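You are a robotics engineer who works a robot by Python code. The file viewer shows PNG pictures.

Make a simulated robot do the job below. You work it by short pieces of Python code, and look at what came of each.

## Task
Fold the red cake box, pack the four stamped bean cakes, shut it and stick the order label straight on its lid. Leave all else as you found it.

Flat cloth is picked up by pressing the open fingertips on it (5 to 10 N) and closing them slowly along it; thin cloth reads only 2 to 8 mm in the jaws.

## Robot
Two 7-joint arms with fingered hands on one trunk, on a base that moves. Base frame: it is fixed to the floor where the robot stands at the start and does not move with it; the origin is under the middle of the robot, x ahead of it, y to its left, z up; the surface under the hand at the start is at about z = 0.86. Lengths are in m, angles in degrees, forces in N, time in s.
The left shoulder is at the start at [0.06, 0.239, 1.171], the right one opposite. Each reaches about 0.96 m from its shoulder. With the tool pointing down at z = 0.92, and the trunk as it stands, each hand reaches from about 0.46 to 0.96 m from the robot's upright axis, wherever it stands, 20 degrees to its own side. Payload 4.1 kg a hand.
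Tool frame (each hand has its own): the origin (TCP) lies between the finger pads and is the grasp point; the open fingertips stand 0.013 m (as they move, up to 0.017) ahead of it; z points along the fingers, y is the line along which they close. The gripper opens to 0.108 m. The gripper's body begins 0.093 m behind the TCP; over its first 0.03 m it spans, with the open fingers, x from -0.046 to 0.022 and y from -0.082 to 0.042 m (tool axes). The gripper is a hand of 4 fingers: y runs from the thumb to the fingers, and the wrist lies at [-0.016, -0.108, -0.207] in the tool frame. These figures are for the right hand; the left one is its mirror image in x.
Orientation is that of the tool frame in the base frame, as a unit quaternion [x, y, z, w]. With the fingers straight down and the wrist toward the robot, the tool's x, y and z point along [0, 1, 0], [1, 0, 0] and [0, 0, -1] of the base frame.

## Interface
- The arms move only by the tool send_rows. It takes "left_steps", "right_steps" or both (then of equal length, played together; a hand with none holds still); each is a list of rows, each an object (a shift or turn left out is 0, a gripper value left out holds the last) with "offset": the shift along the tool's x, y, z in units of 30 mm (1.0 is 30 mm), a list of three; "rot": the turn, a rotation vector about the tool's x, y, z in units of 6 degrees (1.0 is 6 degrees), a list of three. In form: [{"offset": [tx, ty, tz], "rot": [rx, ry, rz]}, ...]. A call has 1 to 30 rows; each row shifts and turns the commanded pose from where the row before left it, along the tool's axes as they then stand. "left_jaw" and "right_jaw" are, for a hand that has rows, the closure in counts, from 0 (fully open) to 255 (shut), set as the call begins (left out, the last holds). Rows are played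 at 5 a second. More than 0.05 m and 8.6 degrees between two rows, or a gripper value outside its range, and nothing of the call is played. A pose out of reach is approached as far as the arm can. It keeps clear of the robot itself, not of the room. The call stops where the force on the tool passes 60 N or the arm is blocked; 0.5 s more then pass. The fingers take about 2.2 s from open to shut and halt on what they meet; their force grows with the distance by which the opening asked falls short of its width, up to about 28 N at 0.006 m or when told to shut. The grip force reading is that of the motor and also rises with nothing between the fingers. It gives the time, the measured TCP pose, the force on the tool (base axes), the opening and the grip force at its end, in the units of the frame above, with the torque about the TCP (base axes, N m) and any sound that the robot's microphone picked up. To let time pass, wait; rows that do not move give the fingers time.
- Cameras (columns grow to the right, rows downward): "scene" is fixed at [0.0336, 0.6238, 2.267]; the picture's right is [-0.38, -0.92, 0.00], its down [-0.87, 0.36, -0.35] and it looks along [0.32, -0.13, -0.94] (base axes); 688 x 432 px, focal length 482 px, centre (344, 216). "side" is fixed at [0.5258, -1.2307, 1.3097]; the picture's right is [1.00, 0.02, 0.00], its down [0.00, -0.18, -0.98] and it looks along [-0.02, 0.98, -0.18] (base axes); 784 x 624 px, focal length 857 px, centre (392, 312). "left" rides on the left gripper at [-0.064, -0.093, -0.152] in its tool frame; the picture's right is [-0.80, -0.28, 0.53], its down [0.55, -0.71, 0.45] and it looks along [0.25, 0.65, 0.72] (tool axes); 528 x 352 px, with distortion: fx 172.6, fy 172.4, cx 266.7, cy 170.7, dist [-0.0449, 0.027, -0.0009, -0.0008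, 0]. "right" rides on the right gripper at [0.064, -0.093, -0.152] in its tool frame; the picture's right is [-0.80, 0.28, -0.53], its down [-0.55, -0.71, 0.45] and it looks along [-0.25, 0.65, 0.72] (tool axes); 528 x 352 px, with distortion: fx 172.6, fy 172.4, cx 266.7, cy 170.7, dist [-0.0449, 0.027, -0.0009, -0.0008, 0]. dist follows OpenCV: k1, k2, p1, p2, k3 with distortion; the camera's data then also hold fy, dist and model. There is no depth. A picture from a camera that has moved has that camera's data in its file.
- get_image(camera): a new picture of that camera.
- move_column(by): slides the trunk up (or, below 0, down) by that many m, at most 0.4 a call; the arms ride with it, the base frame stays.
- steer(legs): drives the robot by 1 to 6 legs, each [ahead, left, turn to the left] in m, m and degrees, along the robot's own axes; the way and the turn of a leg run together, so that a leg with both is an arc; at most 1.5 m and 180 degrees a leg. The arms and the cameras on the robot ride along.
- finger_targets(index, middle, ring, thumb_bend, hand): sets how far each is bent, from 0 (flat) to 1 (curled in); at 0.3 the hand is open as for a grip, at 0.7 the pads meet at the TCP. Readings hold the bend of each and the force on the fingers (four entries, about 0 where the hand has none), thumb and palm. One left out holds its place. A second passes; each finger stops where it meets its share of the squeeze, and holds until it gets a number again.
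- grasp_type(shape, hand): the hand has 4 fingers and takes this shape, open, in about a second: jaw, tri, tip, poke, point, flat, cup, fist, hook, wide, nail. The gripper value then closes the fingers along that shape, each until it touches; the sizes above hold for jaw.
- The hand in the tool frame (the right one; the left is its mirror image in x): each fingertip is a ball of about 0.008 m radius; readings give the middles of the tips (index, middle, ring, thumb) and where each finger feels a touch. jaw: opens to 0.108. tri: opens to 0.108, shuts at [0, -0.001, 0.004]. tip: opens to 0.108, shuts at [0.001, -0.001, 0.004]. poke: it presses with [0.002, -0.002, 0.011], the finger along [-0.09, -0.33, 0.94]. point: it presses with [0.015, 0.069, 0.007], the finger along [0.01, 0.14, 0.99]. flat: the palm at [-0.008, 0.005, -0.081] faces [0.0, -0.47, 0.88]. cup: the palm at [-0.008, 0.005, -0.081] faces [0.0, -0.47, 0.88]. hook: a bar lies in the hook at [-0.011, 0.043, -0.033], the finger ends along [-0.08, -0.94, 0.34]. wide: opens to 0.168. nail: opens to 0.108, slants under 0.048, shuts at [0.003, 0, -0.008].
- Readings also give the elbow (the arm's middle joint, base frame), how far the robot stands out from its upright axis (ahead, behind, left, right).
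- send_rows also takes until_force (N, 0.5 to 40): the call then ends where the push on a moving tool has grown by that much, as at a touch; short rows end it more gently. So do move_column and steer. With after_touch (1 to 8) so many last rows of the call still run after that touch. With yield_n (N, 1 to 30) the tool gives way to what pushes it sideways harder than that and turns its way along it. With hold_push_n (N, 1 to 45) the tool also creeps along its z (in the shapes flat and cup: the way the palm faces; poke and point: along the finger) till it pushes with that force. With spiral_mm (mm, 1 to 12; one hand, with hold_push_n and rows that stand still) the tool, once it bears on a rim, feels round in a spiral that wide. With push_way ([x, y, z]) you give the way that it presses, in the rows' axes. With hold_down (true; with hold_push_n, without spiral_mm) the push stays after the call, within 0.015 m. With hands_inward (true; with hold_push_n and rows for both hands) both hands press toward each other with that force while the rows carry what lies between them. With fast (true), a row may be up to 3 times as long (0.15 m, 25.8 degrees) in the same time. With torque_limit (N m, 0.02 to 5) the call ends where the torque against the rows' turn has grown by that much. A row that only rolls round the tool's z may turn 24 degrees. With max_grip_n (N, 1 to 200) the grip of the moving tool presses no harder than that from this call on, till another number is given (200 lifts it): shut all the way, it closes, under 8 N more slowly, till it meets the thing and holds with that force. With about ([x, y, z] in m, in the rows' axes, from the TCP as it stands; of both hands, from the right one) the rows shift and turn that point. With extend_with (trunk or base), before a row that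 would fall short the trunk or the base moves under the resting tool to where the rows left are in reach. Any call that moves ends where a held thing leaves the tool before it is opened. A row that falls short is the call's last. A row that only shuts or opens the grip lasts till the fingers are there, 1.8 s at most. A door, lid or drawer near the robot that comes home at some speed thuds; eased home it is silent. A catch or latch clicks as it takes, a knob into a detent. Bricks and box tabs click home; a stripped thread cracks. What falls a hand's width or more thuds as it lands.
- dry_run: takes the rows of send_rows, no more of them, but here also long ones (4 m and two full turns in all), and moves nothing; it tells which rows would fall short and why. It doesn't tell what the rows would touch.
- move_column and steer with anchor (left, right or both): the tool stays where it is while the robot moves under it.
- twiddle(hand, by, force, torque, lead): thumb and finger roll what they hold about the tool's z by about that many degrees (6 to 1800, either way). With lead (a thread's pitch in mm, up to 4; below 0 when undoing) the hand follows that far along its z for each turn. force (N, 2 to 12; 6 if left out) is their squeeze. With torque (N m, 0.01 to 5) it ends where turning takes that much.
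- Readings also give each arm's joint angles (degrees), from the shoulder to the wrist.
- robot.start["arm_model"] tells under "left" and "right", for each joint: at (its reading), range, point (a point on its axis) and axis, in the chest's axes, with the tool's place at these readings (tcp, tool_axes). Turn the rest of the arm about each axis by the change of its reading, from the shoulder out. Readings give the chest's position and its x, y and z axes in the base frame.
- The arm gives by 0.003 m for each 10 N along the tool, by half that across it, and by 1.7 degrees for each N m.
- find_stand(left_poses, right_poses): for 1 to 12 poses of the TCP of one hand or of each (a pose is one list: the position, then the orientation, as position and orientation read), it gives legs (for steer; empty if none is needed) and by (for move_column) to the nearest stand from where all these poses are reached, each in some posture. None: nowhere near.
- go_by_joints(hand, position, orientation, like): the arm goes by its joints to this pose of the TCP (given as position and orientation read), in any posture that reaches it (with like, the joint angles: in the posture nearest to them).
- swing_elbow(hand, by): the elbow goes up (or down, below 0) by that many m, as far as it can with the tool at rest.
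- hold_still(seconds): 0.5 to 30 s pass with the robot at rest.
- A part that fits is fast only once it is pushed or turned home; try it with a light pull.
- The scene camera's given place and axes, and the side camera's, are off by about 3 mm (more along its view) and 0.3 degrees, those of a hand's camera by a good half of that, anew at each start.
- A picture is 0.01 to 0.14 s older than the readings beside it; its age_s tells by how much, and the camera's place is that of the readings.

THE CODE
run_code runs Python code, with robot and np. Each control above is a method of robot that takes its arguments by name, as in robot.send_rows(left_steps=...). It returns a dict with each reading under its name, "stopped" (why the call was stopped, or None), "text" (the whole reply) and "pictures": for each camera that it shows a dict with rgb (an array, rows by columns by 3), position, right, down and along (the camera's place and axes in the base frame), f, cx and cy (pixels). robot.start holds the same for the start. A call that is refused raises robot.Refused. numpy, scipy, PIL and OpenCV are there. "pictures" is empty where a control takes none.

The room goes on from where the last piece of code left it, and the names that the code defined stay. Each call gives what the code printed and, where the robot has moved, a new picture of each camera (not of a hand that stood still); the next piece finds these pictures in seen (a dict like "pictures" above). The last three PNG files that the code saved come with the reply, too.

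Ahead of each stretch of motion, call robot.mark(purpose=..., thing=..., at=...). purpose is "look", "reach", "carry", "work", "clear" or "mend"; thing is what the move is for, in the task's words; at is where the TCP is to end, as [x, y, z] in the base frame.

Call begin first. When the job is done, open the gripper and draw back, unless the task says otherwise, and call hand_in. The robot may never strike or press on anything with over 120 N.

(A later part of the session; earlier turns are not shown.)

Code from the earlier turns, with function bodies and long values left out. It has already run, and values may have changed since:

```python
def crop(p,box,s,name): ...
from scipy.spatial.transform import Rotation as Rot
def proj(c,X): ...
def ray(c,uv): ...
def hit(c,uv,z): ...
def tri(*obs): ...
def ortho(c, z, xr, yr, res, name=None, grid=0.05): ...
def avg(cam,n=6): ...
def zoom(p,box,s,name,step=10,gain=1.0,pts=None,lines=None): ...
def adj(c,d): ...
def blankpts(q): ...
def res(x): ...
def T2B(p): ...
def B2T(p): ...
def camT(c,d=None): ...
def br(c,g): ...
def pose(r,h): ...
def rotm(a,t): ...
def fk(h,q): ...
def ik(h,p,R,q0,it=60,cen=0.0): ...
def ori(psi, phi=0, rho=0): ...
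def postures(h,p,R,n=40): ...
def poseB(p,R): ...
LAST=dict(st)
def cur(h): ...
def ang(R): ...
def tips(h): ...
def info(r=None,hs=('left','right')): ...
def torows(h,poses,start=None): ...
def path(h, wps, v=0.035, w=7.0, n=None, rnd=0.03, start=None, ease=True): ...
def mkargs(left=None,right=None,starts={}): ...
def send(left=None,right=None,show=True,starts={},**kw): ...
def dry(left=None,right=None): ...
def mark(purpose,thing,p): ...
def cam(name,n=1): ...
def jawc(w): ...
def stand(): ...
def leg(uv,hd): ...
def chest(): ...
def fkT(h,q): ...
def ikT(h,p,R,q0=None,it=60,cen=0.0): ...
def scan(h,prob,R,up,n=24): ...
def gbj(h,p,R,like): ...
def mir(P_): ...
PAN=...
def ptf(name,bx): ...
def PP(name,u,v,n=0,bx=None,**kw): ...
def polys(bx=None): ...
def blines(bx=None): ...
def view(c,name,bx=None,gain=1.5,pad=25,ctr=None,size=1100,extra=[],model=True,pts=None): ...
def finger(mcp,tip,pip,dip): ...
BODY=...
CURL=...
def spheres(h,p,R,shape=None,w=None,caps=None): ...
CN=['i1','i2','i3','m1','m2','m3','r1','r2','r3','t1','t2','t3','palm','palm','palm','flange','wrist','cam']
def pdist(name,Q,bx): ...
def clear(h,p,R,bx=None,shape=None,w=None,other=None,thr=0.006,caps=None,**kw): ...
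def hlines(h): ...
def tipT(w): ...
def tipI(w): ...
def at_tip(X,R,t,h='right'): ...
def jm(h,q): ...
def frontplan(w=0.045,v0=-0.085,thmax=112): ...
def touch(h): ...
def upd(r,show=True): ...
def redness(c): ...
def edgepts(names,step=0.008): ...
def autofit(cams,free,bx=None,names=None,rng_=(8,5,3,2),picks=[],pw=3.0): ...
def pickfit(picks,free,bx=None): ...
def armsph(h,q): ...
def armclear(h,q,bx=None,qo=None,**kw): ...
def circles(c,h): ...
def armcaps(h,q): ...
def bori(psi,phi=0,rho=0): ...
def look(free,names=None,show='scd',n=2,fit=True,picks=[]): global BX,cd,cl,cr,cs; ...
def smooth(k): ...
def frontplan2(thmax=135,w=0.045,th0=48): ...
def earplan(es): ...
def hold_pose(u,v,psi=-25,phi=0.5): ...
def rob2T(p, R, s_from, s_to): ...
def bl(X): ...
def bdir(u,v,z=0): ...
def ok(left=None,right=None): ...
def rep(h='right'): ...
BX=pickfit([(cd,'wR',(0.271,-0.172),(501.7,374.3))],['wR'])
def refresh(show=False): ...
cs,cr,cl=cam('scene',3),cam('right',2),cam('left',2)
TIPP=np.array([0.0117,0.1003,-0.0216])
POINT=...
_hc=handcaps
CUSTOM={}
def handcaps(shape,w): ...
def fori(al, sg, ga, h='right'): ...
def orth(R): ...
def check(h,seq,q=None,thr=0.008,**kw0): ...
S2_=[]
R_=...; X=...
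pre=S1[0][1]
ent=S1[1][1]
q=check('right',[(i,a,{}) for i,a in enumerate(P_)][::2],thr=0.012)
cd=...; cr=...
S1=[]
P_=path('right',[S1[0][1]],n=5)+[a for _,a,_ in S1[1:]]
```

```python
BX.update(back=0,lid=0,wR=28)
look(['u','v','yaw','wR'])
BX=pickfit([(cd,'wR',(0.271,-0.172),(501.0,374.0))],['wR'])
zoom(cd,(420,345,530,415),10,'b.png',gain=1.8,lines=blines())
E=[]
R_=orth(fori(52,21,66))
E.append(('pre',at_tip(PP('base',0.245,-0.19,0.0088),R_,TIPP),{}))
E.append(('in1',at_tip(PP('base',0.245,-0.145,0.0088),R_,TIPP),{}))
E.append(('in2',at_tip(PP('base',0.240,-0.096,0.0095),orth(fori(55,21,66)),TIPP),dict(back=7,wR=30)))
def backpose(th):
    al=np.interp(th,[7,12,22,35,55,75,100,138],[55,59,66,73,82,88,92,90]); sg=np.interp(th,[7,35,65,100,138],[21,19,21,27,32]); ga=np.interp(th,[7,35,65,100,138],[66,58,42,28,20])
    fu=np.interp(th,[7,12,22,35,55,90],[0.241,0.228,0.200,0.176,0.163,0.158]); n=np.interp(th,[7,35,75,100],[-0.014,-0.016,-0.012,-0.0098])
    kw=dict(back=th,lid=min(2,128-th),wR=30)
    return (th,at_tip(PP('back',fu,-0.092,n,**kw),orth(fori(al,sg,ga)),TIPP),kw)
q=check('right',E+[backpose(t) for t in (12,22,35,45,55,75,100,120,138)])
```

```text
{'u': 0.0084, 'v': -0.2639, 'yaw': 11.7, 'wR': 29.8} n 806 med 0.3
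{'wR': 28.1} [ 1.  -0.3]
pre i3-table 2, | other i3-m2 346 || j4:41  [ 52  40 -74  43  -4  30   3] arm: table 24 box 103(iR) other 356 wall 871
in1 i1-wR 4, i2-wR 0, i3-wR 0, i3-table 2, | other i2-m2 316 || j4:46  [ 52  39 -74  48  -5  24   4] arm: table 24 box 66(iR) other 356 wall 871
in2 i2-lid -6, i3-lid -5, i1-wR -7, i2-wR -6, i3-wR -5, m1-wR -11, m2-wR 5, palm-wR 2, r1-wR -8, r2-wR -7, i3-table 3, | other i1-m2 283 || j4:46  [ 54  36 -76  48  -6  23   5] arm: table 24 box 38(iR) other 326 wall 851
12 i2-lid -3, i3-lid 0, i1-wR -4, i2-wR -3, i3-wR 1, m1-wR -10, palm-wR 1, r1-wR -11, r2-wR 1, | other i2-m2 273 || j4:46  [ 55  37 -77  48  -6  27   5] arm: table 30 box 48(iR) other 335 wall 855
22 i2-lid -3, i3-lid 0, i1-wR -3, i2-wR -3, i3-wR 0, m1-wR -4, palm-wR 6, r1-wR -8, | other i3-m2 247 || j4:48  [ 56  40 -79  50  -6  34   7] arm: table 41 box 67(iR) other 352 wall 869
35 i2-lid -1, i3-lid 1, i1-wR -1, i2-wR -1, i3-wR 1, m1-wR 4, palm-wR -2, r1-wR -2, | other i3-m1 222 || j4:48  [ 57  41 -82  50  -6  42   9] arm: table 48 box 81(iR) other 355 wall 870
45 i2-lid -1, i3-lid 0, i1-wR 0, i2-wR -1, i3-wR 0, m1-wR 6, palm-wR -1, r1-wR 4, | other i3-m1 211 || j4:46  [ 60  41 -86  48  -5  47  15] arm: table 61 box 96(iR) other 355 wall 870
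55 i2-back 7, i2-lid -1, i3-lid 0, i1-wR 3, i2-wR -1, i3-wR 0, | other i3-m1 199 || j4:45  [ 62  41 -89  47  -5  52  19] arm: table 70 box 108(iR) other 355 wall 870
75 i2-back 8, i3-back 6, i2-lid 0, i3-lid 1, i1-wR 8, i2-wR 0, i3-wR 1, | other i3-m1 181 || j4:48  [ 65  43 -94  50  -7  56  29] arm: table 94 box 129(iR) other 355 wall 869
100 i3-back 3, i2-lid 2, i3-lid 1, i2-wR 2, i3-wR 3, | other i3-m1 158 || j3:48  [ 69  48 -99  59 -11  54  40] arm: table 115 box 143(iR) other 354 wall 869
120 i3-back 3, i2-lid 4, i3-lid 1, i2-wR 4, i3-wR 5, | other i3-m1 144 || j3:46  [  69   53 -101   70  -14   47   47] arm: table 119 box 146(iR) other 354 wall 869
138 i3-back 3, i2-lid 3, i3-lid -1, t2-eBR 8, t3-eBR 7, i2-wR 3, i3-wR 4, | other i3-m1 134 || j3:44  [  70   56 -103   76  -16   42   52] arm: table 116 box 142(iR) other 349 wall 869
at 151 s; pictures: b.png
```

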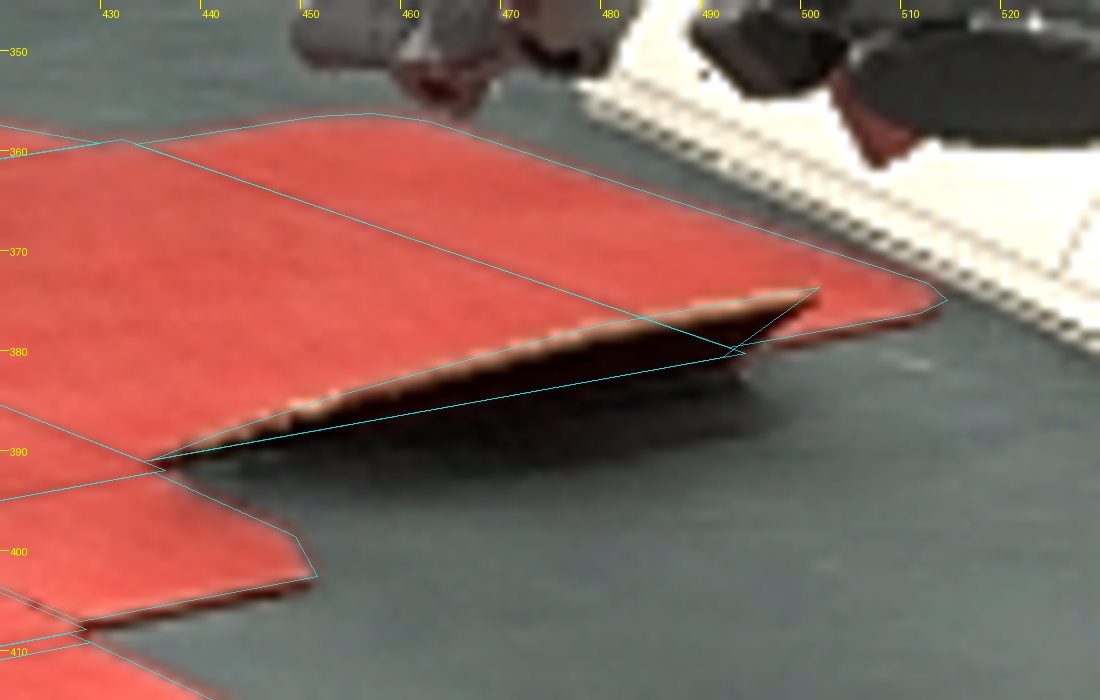

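```python
def mind(h,p,R,names,pans,**kw):
    b=dict(BX); b.update(kw); Q,r,idx=spheres(h,np.array(p),R); m=np.array([CN[i] in names for i in idx])
    return min((pdist(k,Q[m],b)-r[m]).min() for k in pans)
OTH=['m1','m2','m3','r1','r2','r3','palm','t1','t2','t3']
res_=[]
for fu in (0.21,0.225,0.24):
  for al in (55,62,68,74):
    for sg,ga in ((17,78),(21,66),(24,58),(28,45)):
        R_=orth(fori(al,sg,ga)); p,_=at_tip(PP('base',fu,-0.101,0.009),R_,TIPP)
        th=np.degrees(0.021/(fu-0.0765))
        c=min(mind('right',p,R_,OTH,['wR','eBR','lid'],back=th,wR=w_) for w_ in (29,38))
        Q,r,idx=spheres('right',p,R_); tb=(Q[:,2]-0.86-r)[idx>2].min()
        q,e,_=ikT('right',p,R_,[52,39,-74,48,-5,24,4],it=40)
        print(fu,al,sg,ga,'knuckle %.0f table %.0f'%(c*1000,tb*1000),'q4 %.0f'%q[3],'ERR' if e>0.001 else '',armclear('right',q)[:15])
```

```text
0.21 55 17 78 knuckle -6 table -1 q4 58  arm: table 8 bo
0.21 55 21 66 knuckle -4 table 7 q4 59  arm: table 24 b
0.21 55 24 58 knuckle -2 table 4 q4 59  arm: table 35 b
0.21 55 28 45 knuckle -0 table -1 q4 60  arm: table 51 b
0.21 62 17 78 knuckle -8 table -1 q4 47  arm: table 9 bo
0.21 62 21 66 knuckle -6 table 7 q4 48  arm: table 24 b
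0.21 62 24 58 knuckle -3 table 4 q4 48  arm: table 36 b
0.21 62 28 45 knuckle -2 table -1 q4 49  arm: table 51 b
0.21 68 17 78 knuckle -9 table -1 q4 34  arm: table 10 b
0.21 68 21 66 knuckle -8 table 7 q4 35  arm: table 25 b
0.21 68 24 58 knuckle -5 table 4 q4 35  arm: table 37 b
0.21 68 28 45 knuckle -4 table -1 q4 36  arm: table 52 b
0.21 74 17 78 knuckle -9 table -1 q4 19  arm: table 16 b
0.21 74 21 66 knuckle -9 table 7 q4 18  arm: table 30 b
0.21 74 24 58 knuckle -8 table 4 q4 17  arm: table 40 b
0.21 74 28 45 knuckle -4 table -1 q4 17  arm: table 54 b
0.225 55 17 78 knuckle -7 table -1 q4 53  arm: table 9 bo
0.225 55 21 66 knuckle -6 table 7 q4 54  arm: table 24 b
0.225 55 24 58 knuckle -6 table 4 q4 54  arm: table 35 b
0.225 55 28 45 knuckle -6 table -1 q4 54  arm: table 51 b
0.225 62 17 78 knuckle -7 table -1 q4 41  arm: table 9 bo
0.225 62 21 66 knuckle -6 table 7 q4 41  arm: table 25 b
0.225 62 24 58 knuckle -5 table 4 q4 42  arm: table 36 b
0.225 62 28 45 knuckle -4 table -1 q4 42  arm: table 51 b
0.225 68 17 78 knuckle -9 table -1 q4 21  arm: table 10 b
0.225 68 21 66 knuckle -8 table 7 q4 22  arm: table 25 b
0.225 68 24 58 knuckle -5 table 4 q4 23  arm: table 37 b
0.225 68 28 45 knuckle -4 table -1 q4 24  arm: table 52 b
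0.225 74 17 78 knuckle -8 table -1 q4 25 ERR arm: table 23 b
0.225 74 21 66 knuckle -10 table 7 q4 25 ERR arm: table 37 b
0.225 74 24 58 knuckle -8 table 4 q4 24 ERR arm: table 48 b
0.225 74 28 45 knuckle -4 table -1 q4 10 ERR arm: table 62 b
0.24 55 17 78 knuckle -8 table -1 q4 48  arm: table 9 bo
0.24 55 21 66 knuckle -7 table 7 q4 48  arm: table 24 b
0.24 55 24 58 knuckle -7 table 4 q4 48  arm: table 36 b
0.24 55 28 45 knuckle -6 table -1 q4 49  arm: table 51 b
0.24 62 17 78 knuckle -7 table -1 q4 32  arm: table 9 bo
0.24 62 21 66 knuckle -6 table 7 q4 32  arm: table 25 b
0.24 62 24 58 knuckle -5 table 4 q4 33  arm: table 36 b
0.24 62 28 45 knuckle -4 table -1 q4 33  arm: table 51 b
0.24 68 17 78 knuckle -8 table -1 q4 20  arm: table 17 b
0.24 68 21 66 knuckle -8 table 7 q4 21  arm: table 31 b
0.24 68 24 58 knuckle -5 table 4 q4 20  arm: table 42 b
0.24 68 28 45 knuckle -4 table -1 q4 20 ERR arm: table 55 b
0.24 74 17 78 knuckle -5 table -1 q4 22 ERR arm: table 30 b
0.24 74 21 66 knuckle -6 table 7 q4 24 ERR arm: table 41 b
0.24 74 24 58 knuckle -5 table 4 q4 25 ERR arm: table 54 b
0.24 74 28 45 knuckle -4 table -1 q4 23 ERR arm: table 67 b
at 151 s; pictures: none, as the robot has not moved
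```

```python
R_=orth(fori(57,24,59))
pre=at_tip(PP('base',0.205,-0.192,0.0092),R_,TIPP); in1=at_tip(PP('base',0.216,-0.148,0.0088),R_,TIPP); in2=at_tip(PP('base',0.216,-0.100,0.0092),R_,TIPP)
mid=at_tip(PP('base',0.175,-0.205,0.06),orth(fori(68,23,52)),TIPP)
P_=path('right',[mid,pre],v=0.022,w=6,rnd=0.02)
q=check('right',[(i,a,{}) for i,a in enumerate(P_)][::2],thr=0.012)
mark('mend','back wall of the box',in2[0])
if ok(right=P_+[in1,in2]):
    r=send(right=P_,show=False); rep()
    r=send(right=path('right',[in1,in2],v=0.008,rnd=0.01),until_force=3.5); rep()
    BX.update(back=9,wR=38)
    look(['u','v','yaw'],names=['iL','iR','sL','sR'])
    BX=autofit([cs,cd,cl],['back','lid'],names=['lid','flap','wL','eBL','eBR'])
    view(cs,'a.png'); view(cd,'b.png'); view(cr,'c.png',model=False)
```

```text
0 | other i3-m1 228 || j4:53  [ 65  52 -91  55  -9  57  28] arm: table 128 box 190(iR) other 355 wall 869
2 | other i3-m1 261 || j4:50  [ 62  51 -89  52  -7  52  24] arm: table 109 box 188(iR) other 355 wall 870
4 | other i3-m1 298 || j4:46  [ 59  50 -86  48  -6  48  19] arm: table 86 box 183(iR) other 355 wall 870
6 | other i3-m2 315 || j4:48  [ 54  47 -81  50  -5  35  13] arm: table 48 box 140(iR) other 356 wall 871
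r tips [[0.2077, -0.1901, 0.0087], [0.2087, -0.2576, 0.0114]] touch []
t 158.7 stopped: stopped in row 13 (right hand): the force on the tool changed by as much as was asked; the commanded pose now lies on the row's line, as far along as the tool got
  > right joints allow a turn about the tool's z of: [90.0, -240.0]
  > stopped in row 13 (right hand): the force on the tool changed by as much as was asked; the commanded pose now lies on the row's line, as far along as the tool got
l p [-0.0901 -0.2065  0.8715] ang [-18.2   2.9   0.5] F [-0.5  2.2 19.6] w 0.1012 ff [0.0, 17.3, 0.0, 0.0, 2.6, 0.0] q [ 19  31 -52 131   9 -82  41] elb [-0.41  0.08  0.95]
r p [ 0.2879 -0.4101  0.861 ] ang [103.1   2.4 -51.6] F [ 0.  -0.8 -2.1] w 0.0512 ff [1.6, 0.0, 0.1, 0.0, 0.0, 0.0] q [ 55  42 -80  55  -9  22  16] elb [-0.11 -0.71  1.11]
r tips [[0.2162, -0.1026, 0.0062], [0.2154, -0.1686, 0.0091]] touch [[0.1897, -0.1289, 0.0341], None, None, None]
{'u': 0.0098, 'v': -0.2632, 'yaw': 12.1} n 180 med 0.44
{'back': 7.6, 'lid': 2.6} n 134 med 0.34
a.png box (238, 127, 468, 357) scale 5.0
b.png box (222, 310, 538, 458) scale 3.5
c.png box (0, 0, 528, 226) scale 2.0
at 160 s; pictures: scene, right, side, a.png, b.png, c.png
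```

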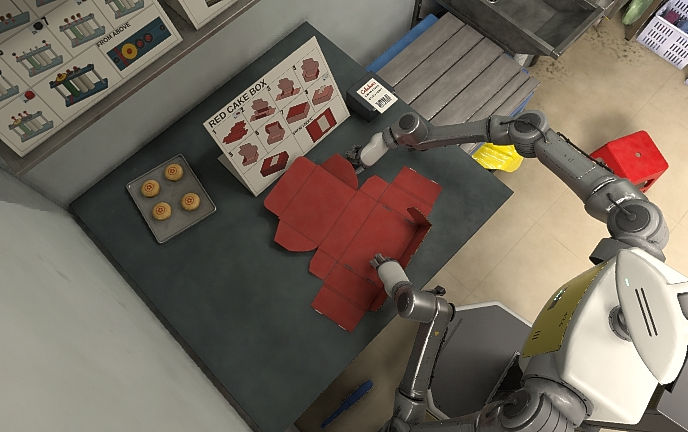

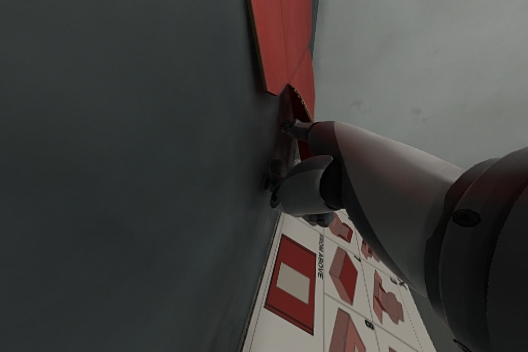

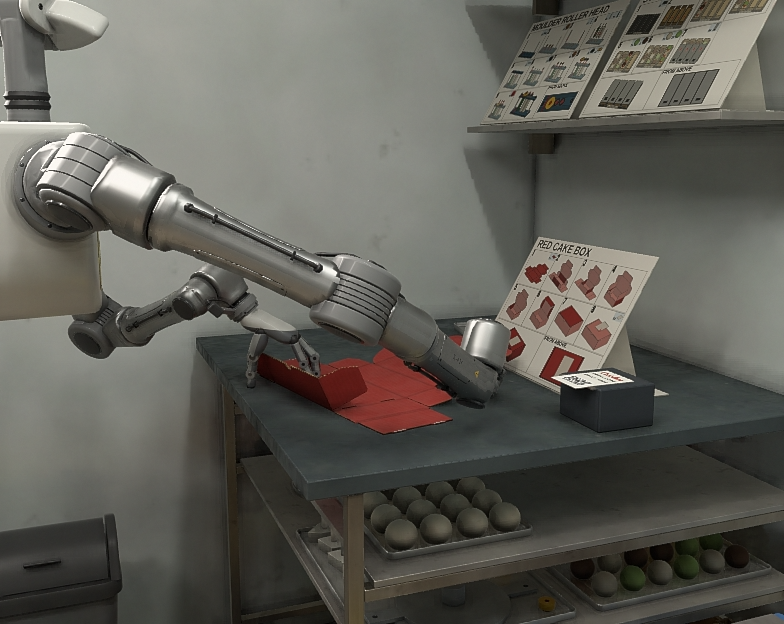

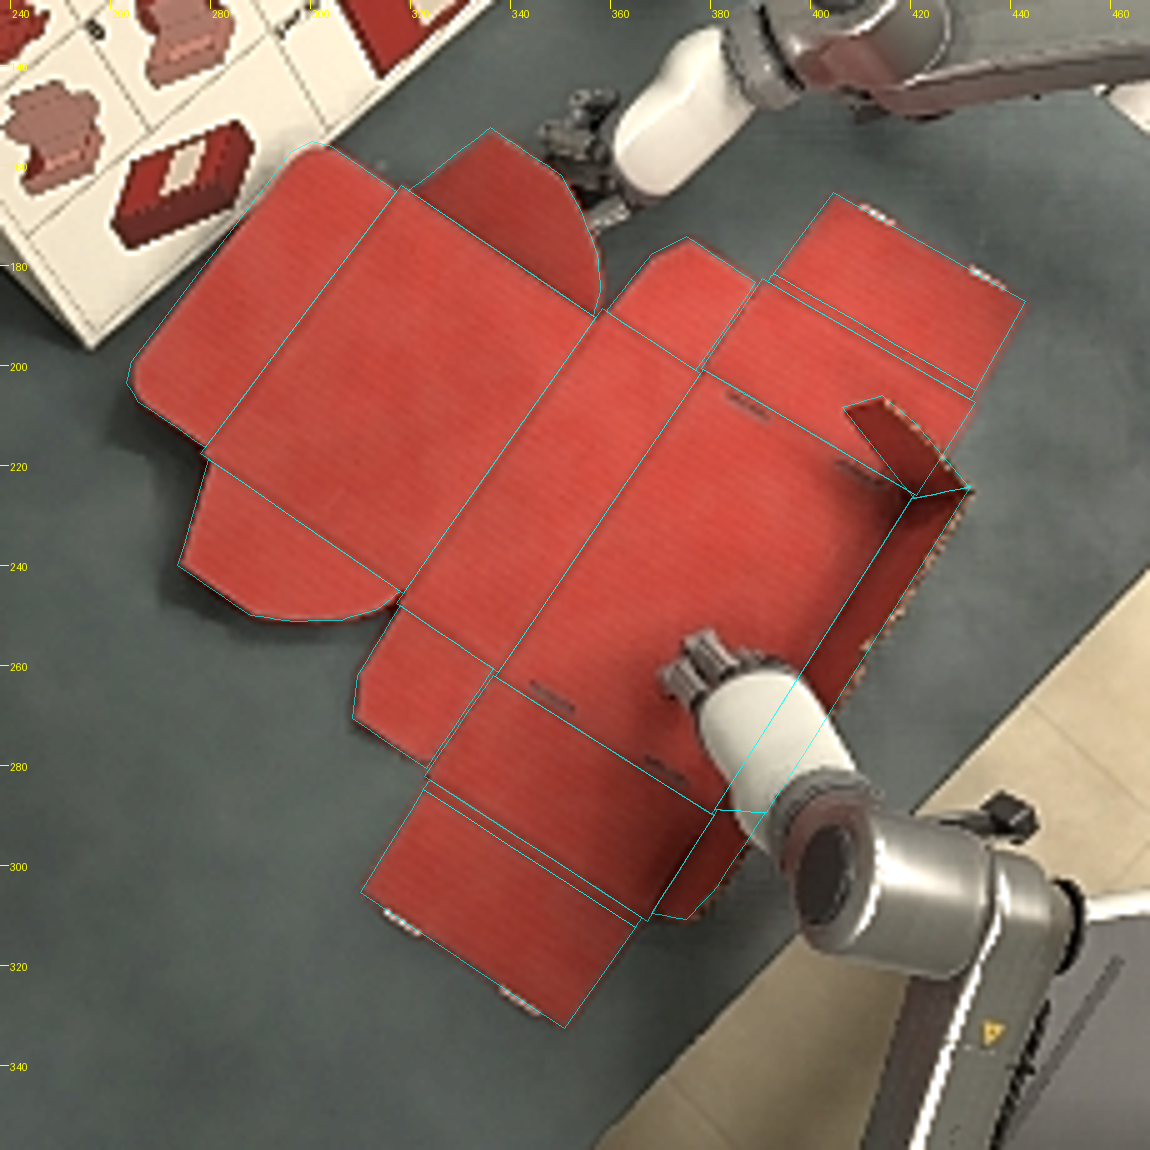

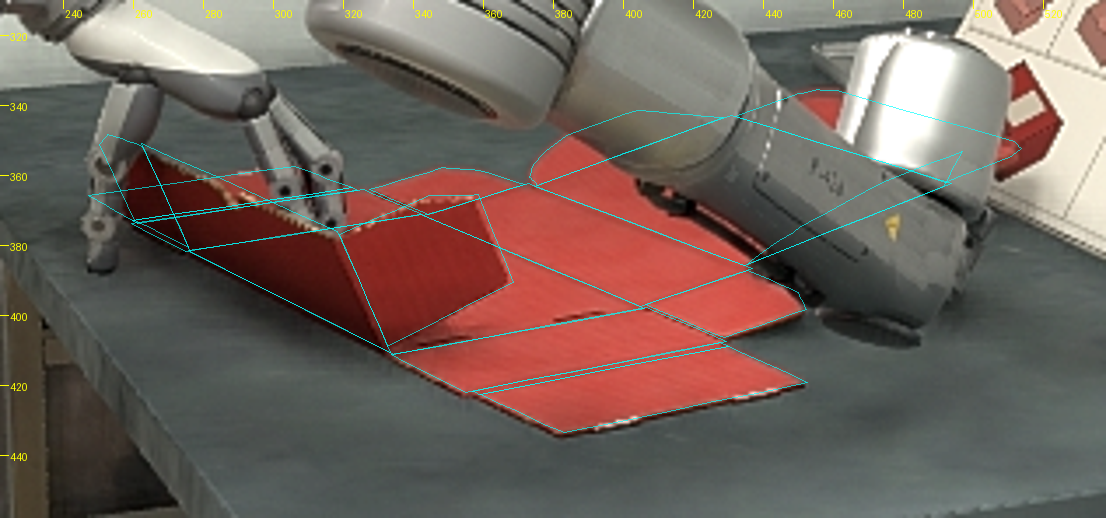

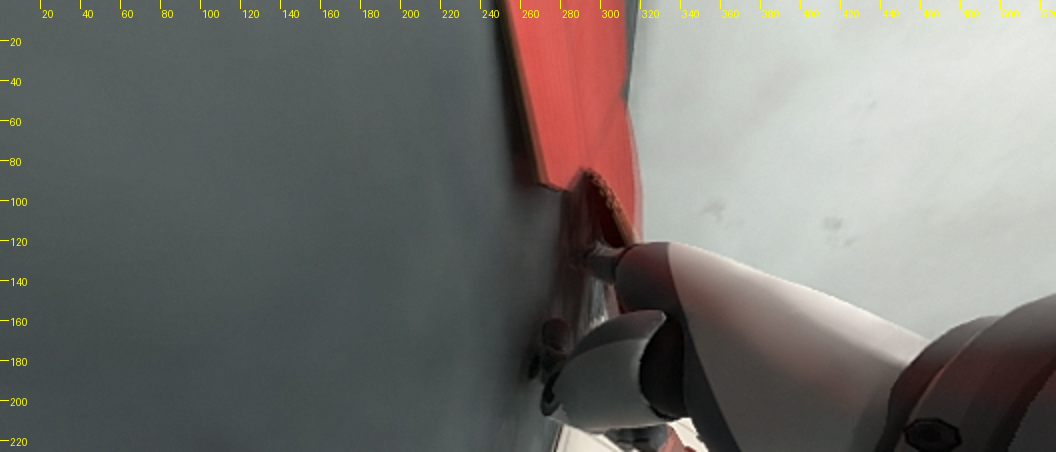

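```python
import inspect
look([],fit=False)
view(cs,'s.png'); view(cd,'d.png')
print(cur('right'),cur('left')[0])
print(tips('right'))
seq=[backpose(t) for t in [12,22,35,55,75,100,120,138]]
check('right',seq,caps=CUSTOM['caps'])
```

```text
s.png box (238, 127, 468, 357) scale 5.0
d.png box (222, 310, 538, 458) scale 3.5
(array([ 0.2879, -0.4101,  0.861 ]), array([[-0.6049, -0.2586,  0.7532],
       [-0.141 ,  0.9656,  0.2183],
       [-0.7837,  0.0258, -0.6206]])) [-0.0901 -0.2065  0.8715]
[[ 0.2408 -0.3206  0.8678]
 [ 0.2585 -0.431   0.9015]
 [ 0.2639 -0.4346  0.9186]
 [ 0.2534 -0.3855  0.8707]]
12 i2-lid -3, i3-lid 0, i1-wR -4, i2-wR -3, i3-wR 1, m1-wR -10, palm-wR 1, r1-wR -11, r2-wR 1, | other i2-m2 273 || j4:44  [ 55  36 -76  46  -8  29   7] arm: table 30 box 48(iR) other 337 wall 853
22 i2-lid -3, i3-lid 0, i1-wR -3, i2-wR -3, i3-wR 0, m1-wR -4, palm-wR 6, r1-wR -8, | other i3-m2 248 || j4:46  [ 56  38 -78  48  -8  36   9] arm: table 41 box 67(iR) other 354 wall 867
35 i2-lid -1, i3-lid 1, i1-wR -1, i2-wR -1, i3-wR 1, m1-wR 4, palm-wR -2, r1-wR -2, | other i3-m1 223 || j4:45  [ 57  40 -80  47  -8  43  10] arm: table 48 box 81(iR) other 355 wall 870
55 i2-back 7, i2-lid -1, i3-lid 0, i1-wR 3, i2-wR -1, i3-wR 0, | other i3-m1 200 || j4:43  [ 61  40 -87  45  -8  54  20] arm: table 70 box 108(iR) other 355 wall 870
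75 i2-back 8, i3-back 6, i2-lid 0, i3-lid 1, i1-wR 8, i2-wR 0, i3-wR 1, | other i3-m1 182 || j4:46  [ 65  42 -92  48  -9  58  30] arm: table 93 box 129(iR) other 355 wall 869
100 i3-back 3, i2-lid 2, i3-lid 1, i2-wR 2, i3-wR 3, | other i3-m1 159 || j3:51  [ 68  47 -96  58 -13  55  41] arm: table 115 box 143(iR) other 354 wall 868
120 i3-back 3, i2-lid 4, i3-lid 1, i2-wR 4, i3-wR 5, | other i3-m1 144 || j3:49  [ 68  52 -98  68 -16  48  48] arm: table 119 box 146(iR) other 354 wall 869
138 i3-back 3, i2-lid 3, i3-lid -1, t2-eBR 8, t3-eBR 7, i2-wR 3, i3-wR 4, | other i3-m1 135 || j3:46  [  69   55 -101   74  -18   43   53] arm: table 115 box 142(iR) other 349 wall 869
at 164 s; pictures: s.png, d.png
```

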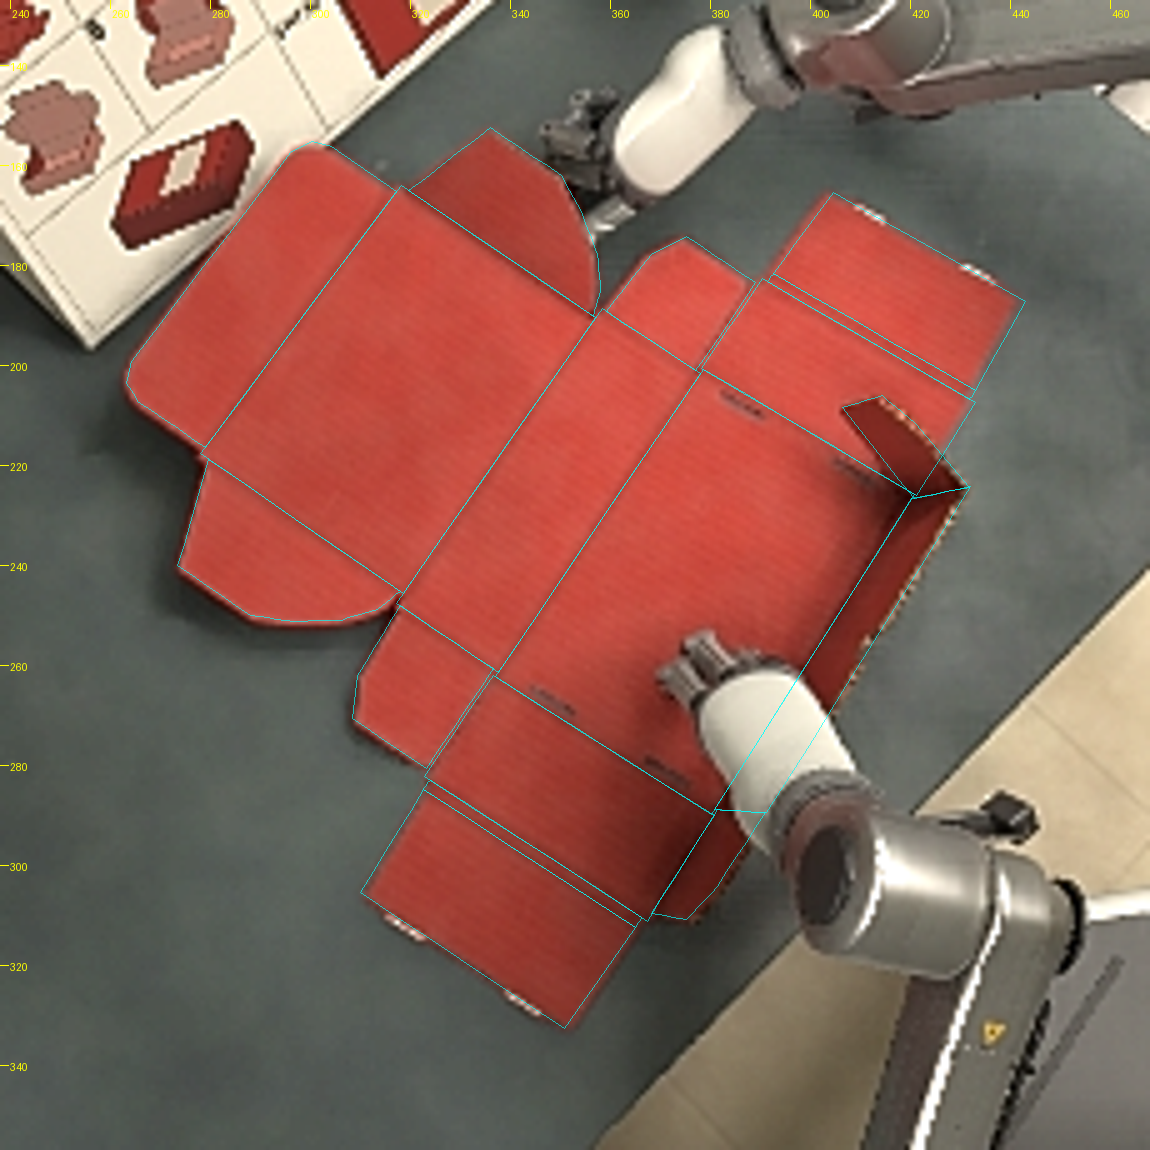

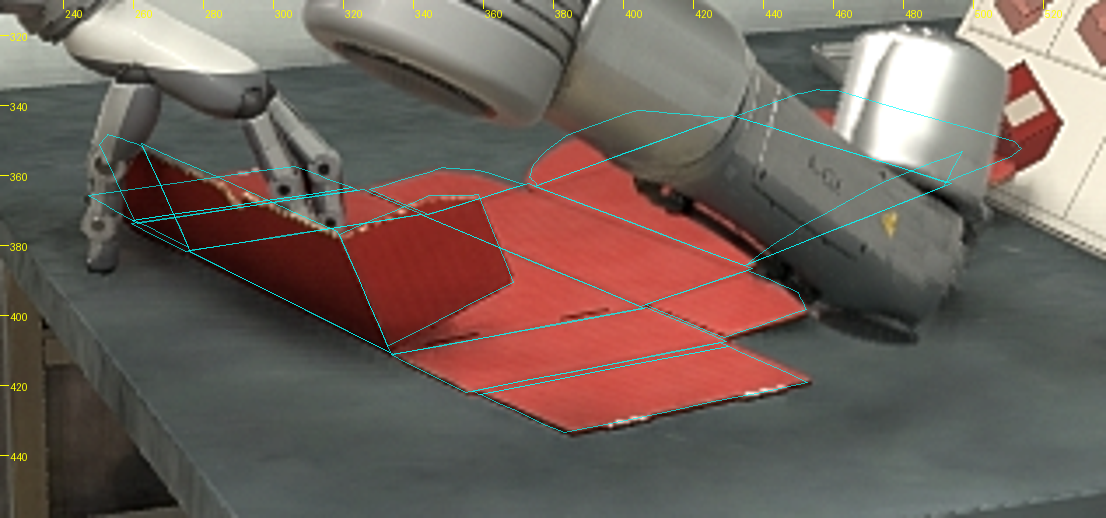

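```python
seq=[backpose(t) for t in [22,28,35,45,55]]
P_=path('right',[s[1] for s in seq],v=0.012,w=4.0,rnd=0.005)
print(len(P_))
if ok(right=P_):
    mark('work','back wall of the cake box',P_[-1][0])
    r=send(right=P_,until_force=5)
    rep('right')
    BX['back']=50; BX['wR']=30
    look(['u','v','yaw','back','lid'],names=['base','sL','iL','iR','sR','back','lid','flap','wL','eBL'])
    view(cs,'s.png'); view(cd,'d.png')
```

```text
9
t 168.2 stopped: stopped in row 5 (right hand): the force on the tool changed by as much as was asked; the commanded pose now lies on the row's line, as far along as the tool got
  > right joints allow a turn about the tool's z of: [110.0, -220.0]
  > stopped in row 5 (right hand): the force on the tool changed by as much as was asked; the commanded pose now lies on the row's line, as far along as the tool got
l p [-0.0894 -0.2057  0.8717] ang [-18.1   2.8   0.5] F [ 1.1  4.6 19.6] w 0.1012 ff [0.1, 16.5, 0.0, 0.0, 3.6, 0.1] q [ 19  31 -52 131   9 -82  41] elb [-0.41  0.08  0.95]
r p [ 0.2849 -0.3938  0.8884] ang [111.2   6.2 -55.4] F [ 0.6 -1.7 -3.3] w 0.0503 ff [4.2, 0.1, 0.0, 0.1, 0.0, 0.2] q [ 56  40 -78  49  -8  36   9] elb [-0.11 -0.7   1.12]
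r tips [[0.1992, -0.0964, 0.0379], [0.2071, -0.1605, 0.0357]] touch [[0.195, -0.0927, 0.0455], None, None, None]
{'u': 0.0118, 'v': -0.2596, 'yaw': 15.7, 'back': 35.7, 'lid': 38.9} n 279 med 0.51
s.png box (271, 128, 462, 359) scale 5.0
d.png box (216, 223, 483, 456) scale 4.0
at 170 s; pictures: scene, right, side, s.png, d.png
```

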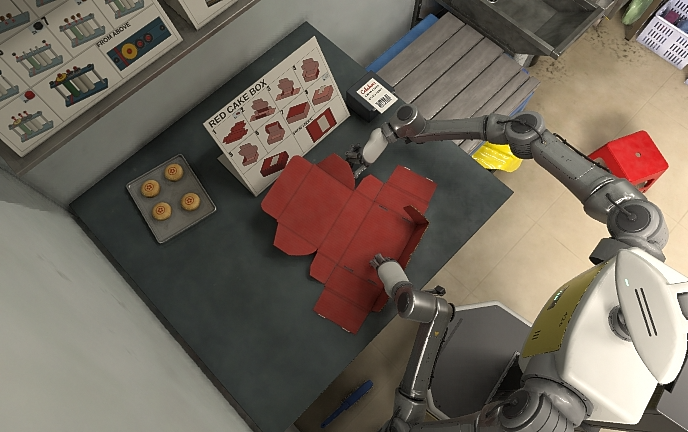

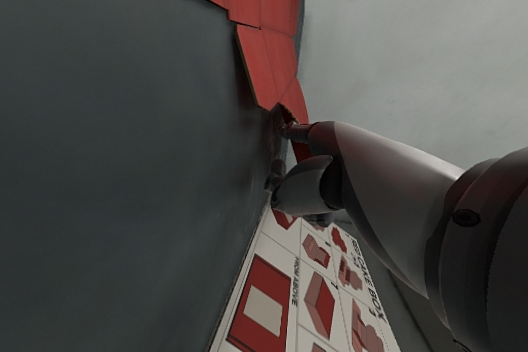

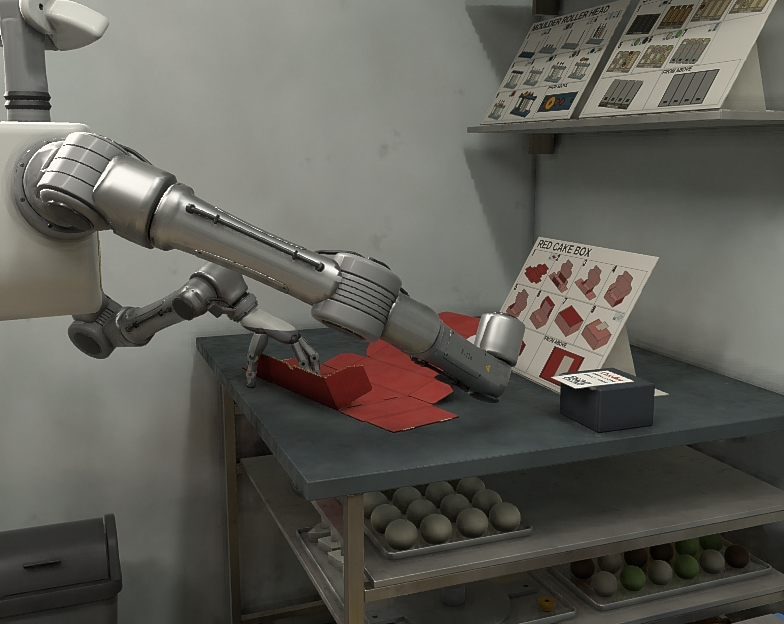

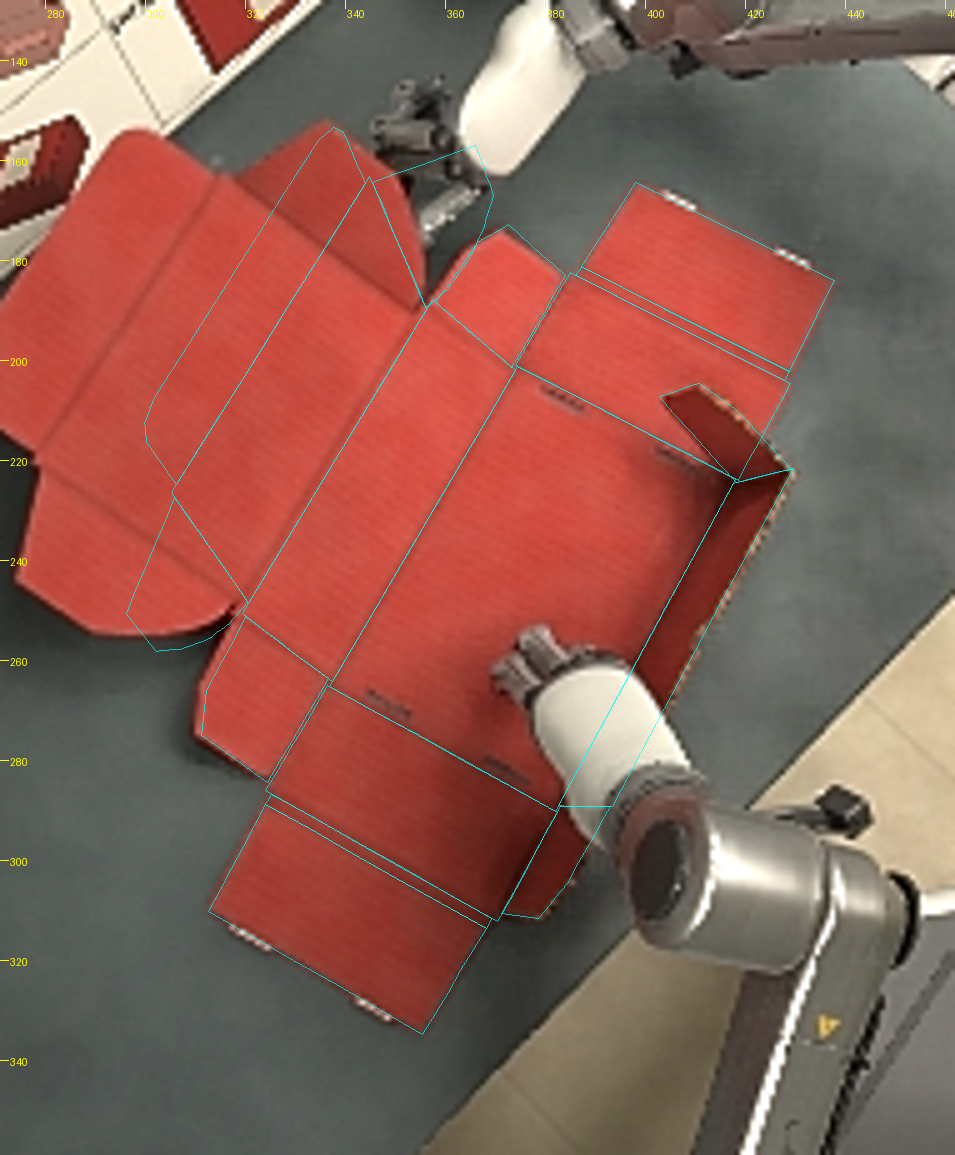

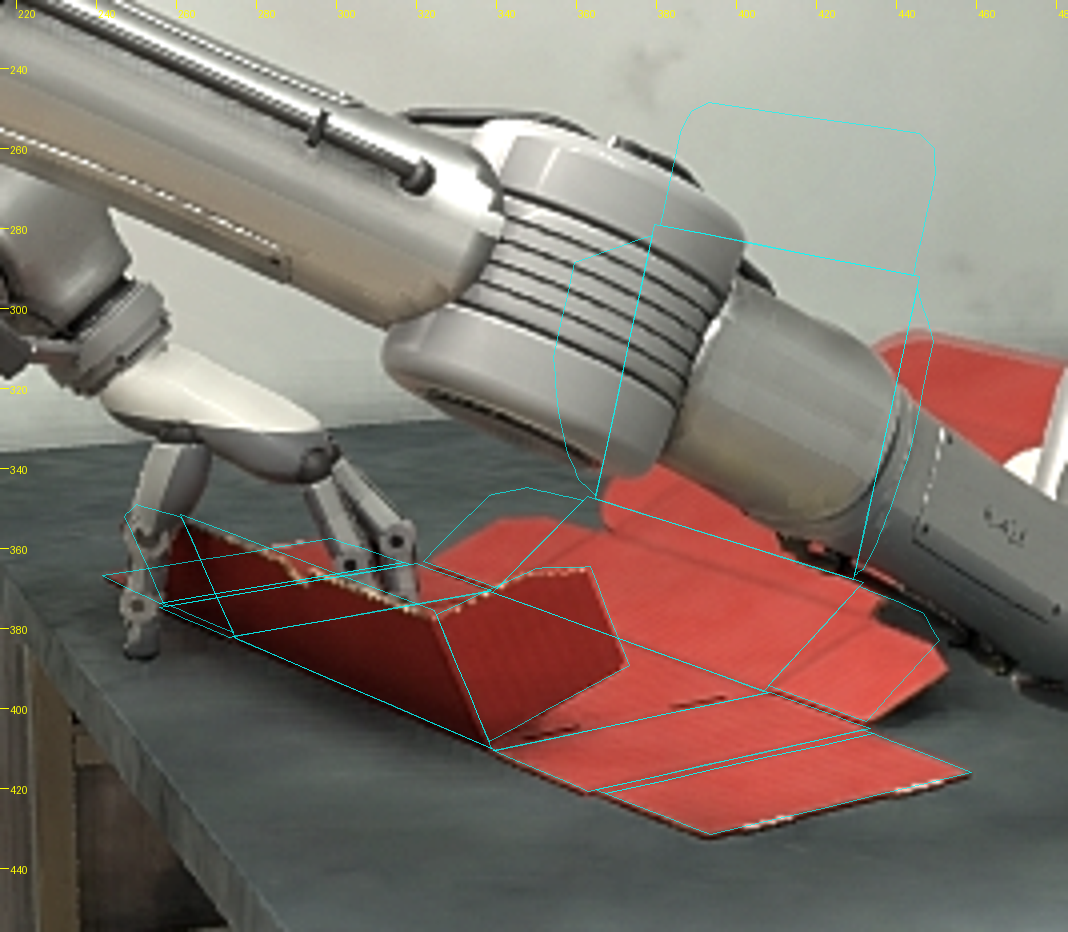

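```python
BX['back']=20; BX['lid']=3
BX=autofit([cs,cd,cl,cr],['u','v','yaw','back','lid'],names=['base','sL','iL','iR','sR','back','lid','flap','wL','eBL','eBR'])
view(cs,'s.png'); view(cd,'d.png'); view(cl,'l.png')
print(PAN)
```

```text
{'u': 0.0118, 'v': -0.2596, 'yaw': 15.8, 'back': 22.0, 'lid': 0.9} n 445 med 0.49
s.png box (235, 126, 462, 359) scale 4.5
d.png box (216, 282, 527, 456) scale 3.5
l.png box (102, 0, 410, 352) scale 3.0
{'base': (None, None, None, [(-0.0765, -0.119), (0.0765, -0.119), (0.0765, 0.119), (-0.0765, 0.119)]), 'front': ('base', (-0.0765, 0), (0, 1, 0), [(-0.0765, -0.1155), (-0.15, -0.1155), (-0.15, 0.1155), (-0.0765, 0.1155)]), 'back': ('base', (0.0765, 0), (0, -1, 0), [(0.0765, -0.1155), (0.151, -0.1155), (0.151, 0.1155), (0.0765, 0.1155)]), 'lid': ('back', (0.151, 0), (0, -1, 0), [(0.151, -0.108), (0.3, -0.108), (0.3, 0.108), (0.151, 0.108)]), 'flap': ('lid', (0.3, 0), (0, -1, 0), [(0.3, -0.103), (0.35, -0.103), (0.362, -0.098), (0.368, -0.085), (0.368, 0.085), (0.362, 0.098), (0.35, 0.103), (0.3, 0.103)]), 'eFL': ('front', (0, 0.1155), (1, 0, 0), [(-0.08, 0.1155), (-0.08, 0.188), (-0.133, 0.188), (-0.145, 0.165), (-0.148, 0.1155)]), 'eBL': ('back', (0, 0.1155), (1, 0, 0), [(0.08, 0.1155), (0.08, 0.188), (0.133, 0.188), (0.145, 0.165), (0.148, 0.1155)]), 'wL': ('lid', (0, 0.108), (1, 0, 0), [(0.153, 0.108), (0.158, 0.125), (0.172, 0.143), (0.195, 0.16), (0.218, 0.172), (0.271, 0.172), (0.294, 0.108)]), 'sL': ('base', (0, 0.119), (1, 0, 0), [(-0.078, 0.119), (0.078, 0.119), (0.078, 0.1925), (-0.078, 0.1925)]), 'tL': ('sL', (0, 0.1925), (1, 0, 0), [(-0.074, 0.1925), (0.074, 0.1925), (0.074, 0.1995), (-0.074, 0.1995)]), 'iL': ('tL', (0, 0.1995), (1, 0, 0), [(-0.074, 0.1995), (0.074, 0.1995), (0.071, 0.27), (-0.071, 0.27)]), 'eFR': ('front',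 (0, -0.1155), (-1, 0, 0), [(-0.08, -0.1155), (-0.08, -0.188), (-0.133, -0.188), (-0.145, -0.165), (-0.148, -0.1155)]), 'eBR': ('back', (0, -0.1155), (-1, 0, 0), [(0.08, -0.1155), (0.08, -0.188), (0.133, -0.188), (0.145, -0.165), (0.148, -0.1155)]), 'wR': ('lid', (0, -0.108), (-1, 0, 0), [(0.153, -0.108), (0.158, -0.125), (0.172, -0.143), (0.195, -0.16), (0.218, -0.172), (0.271, -0.172), (0.294, -0.108)]), 'sR': ('base', (0, -0.119), (-1, 0, 0), [(-0.078, -0.119), (0.078, -0.119), (0.078, -0.1925), (-0.078, -0.1925)]), 'tR': ('sR', (0, -0.1925), (-1, 0, 0), [(-0.074, -0.1925), (0.074, -0.1925), (0.074, -0.1995), (-0.074, -0.1995)]), 'iR': ('tR', (0, -0.1995), (-1, 0, 0), [(-0.074, -0.1995), (0.074, -0.1995), (0.071, -0.27), (-0.071, -0.27)])}
at 170 s; pictures: s.png, d.png, l.png
```

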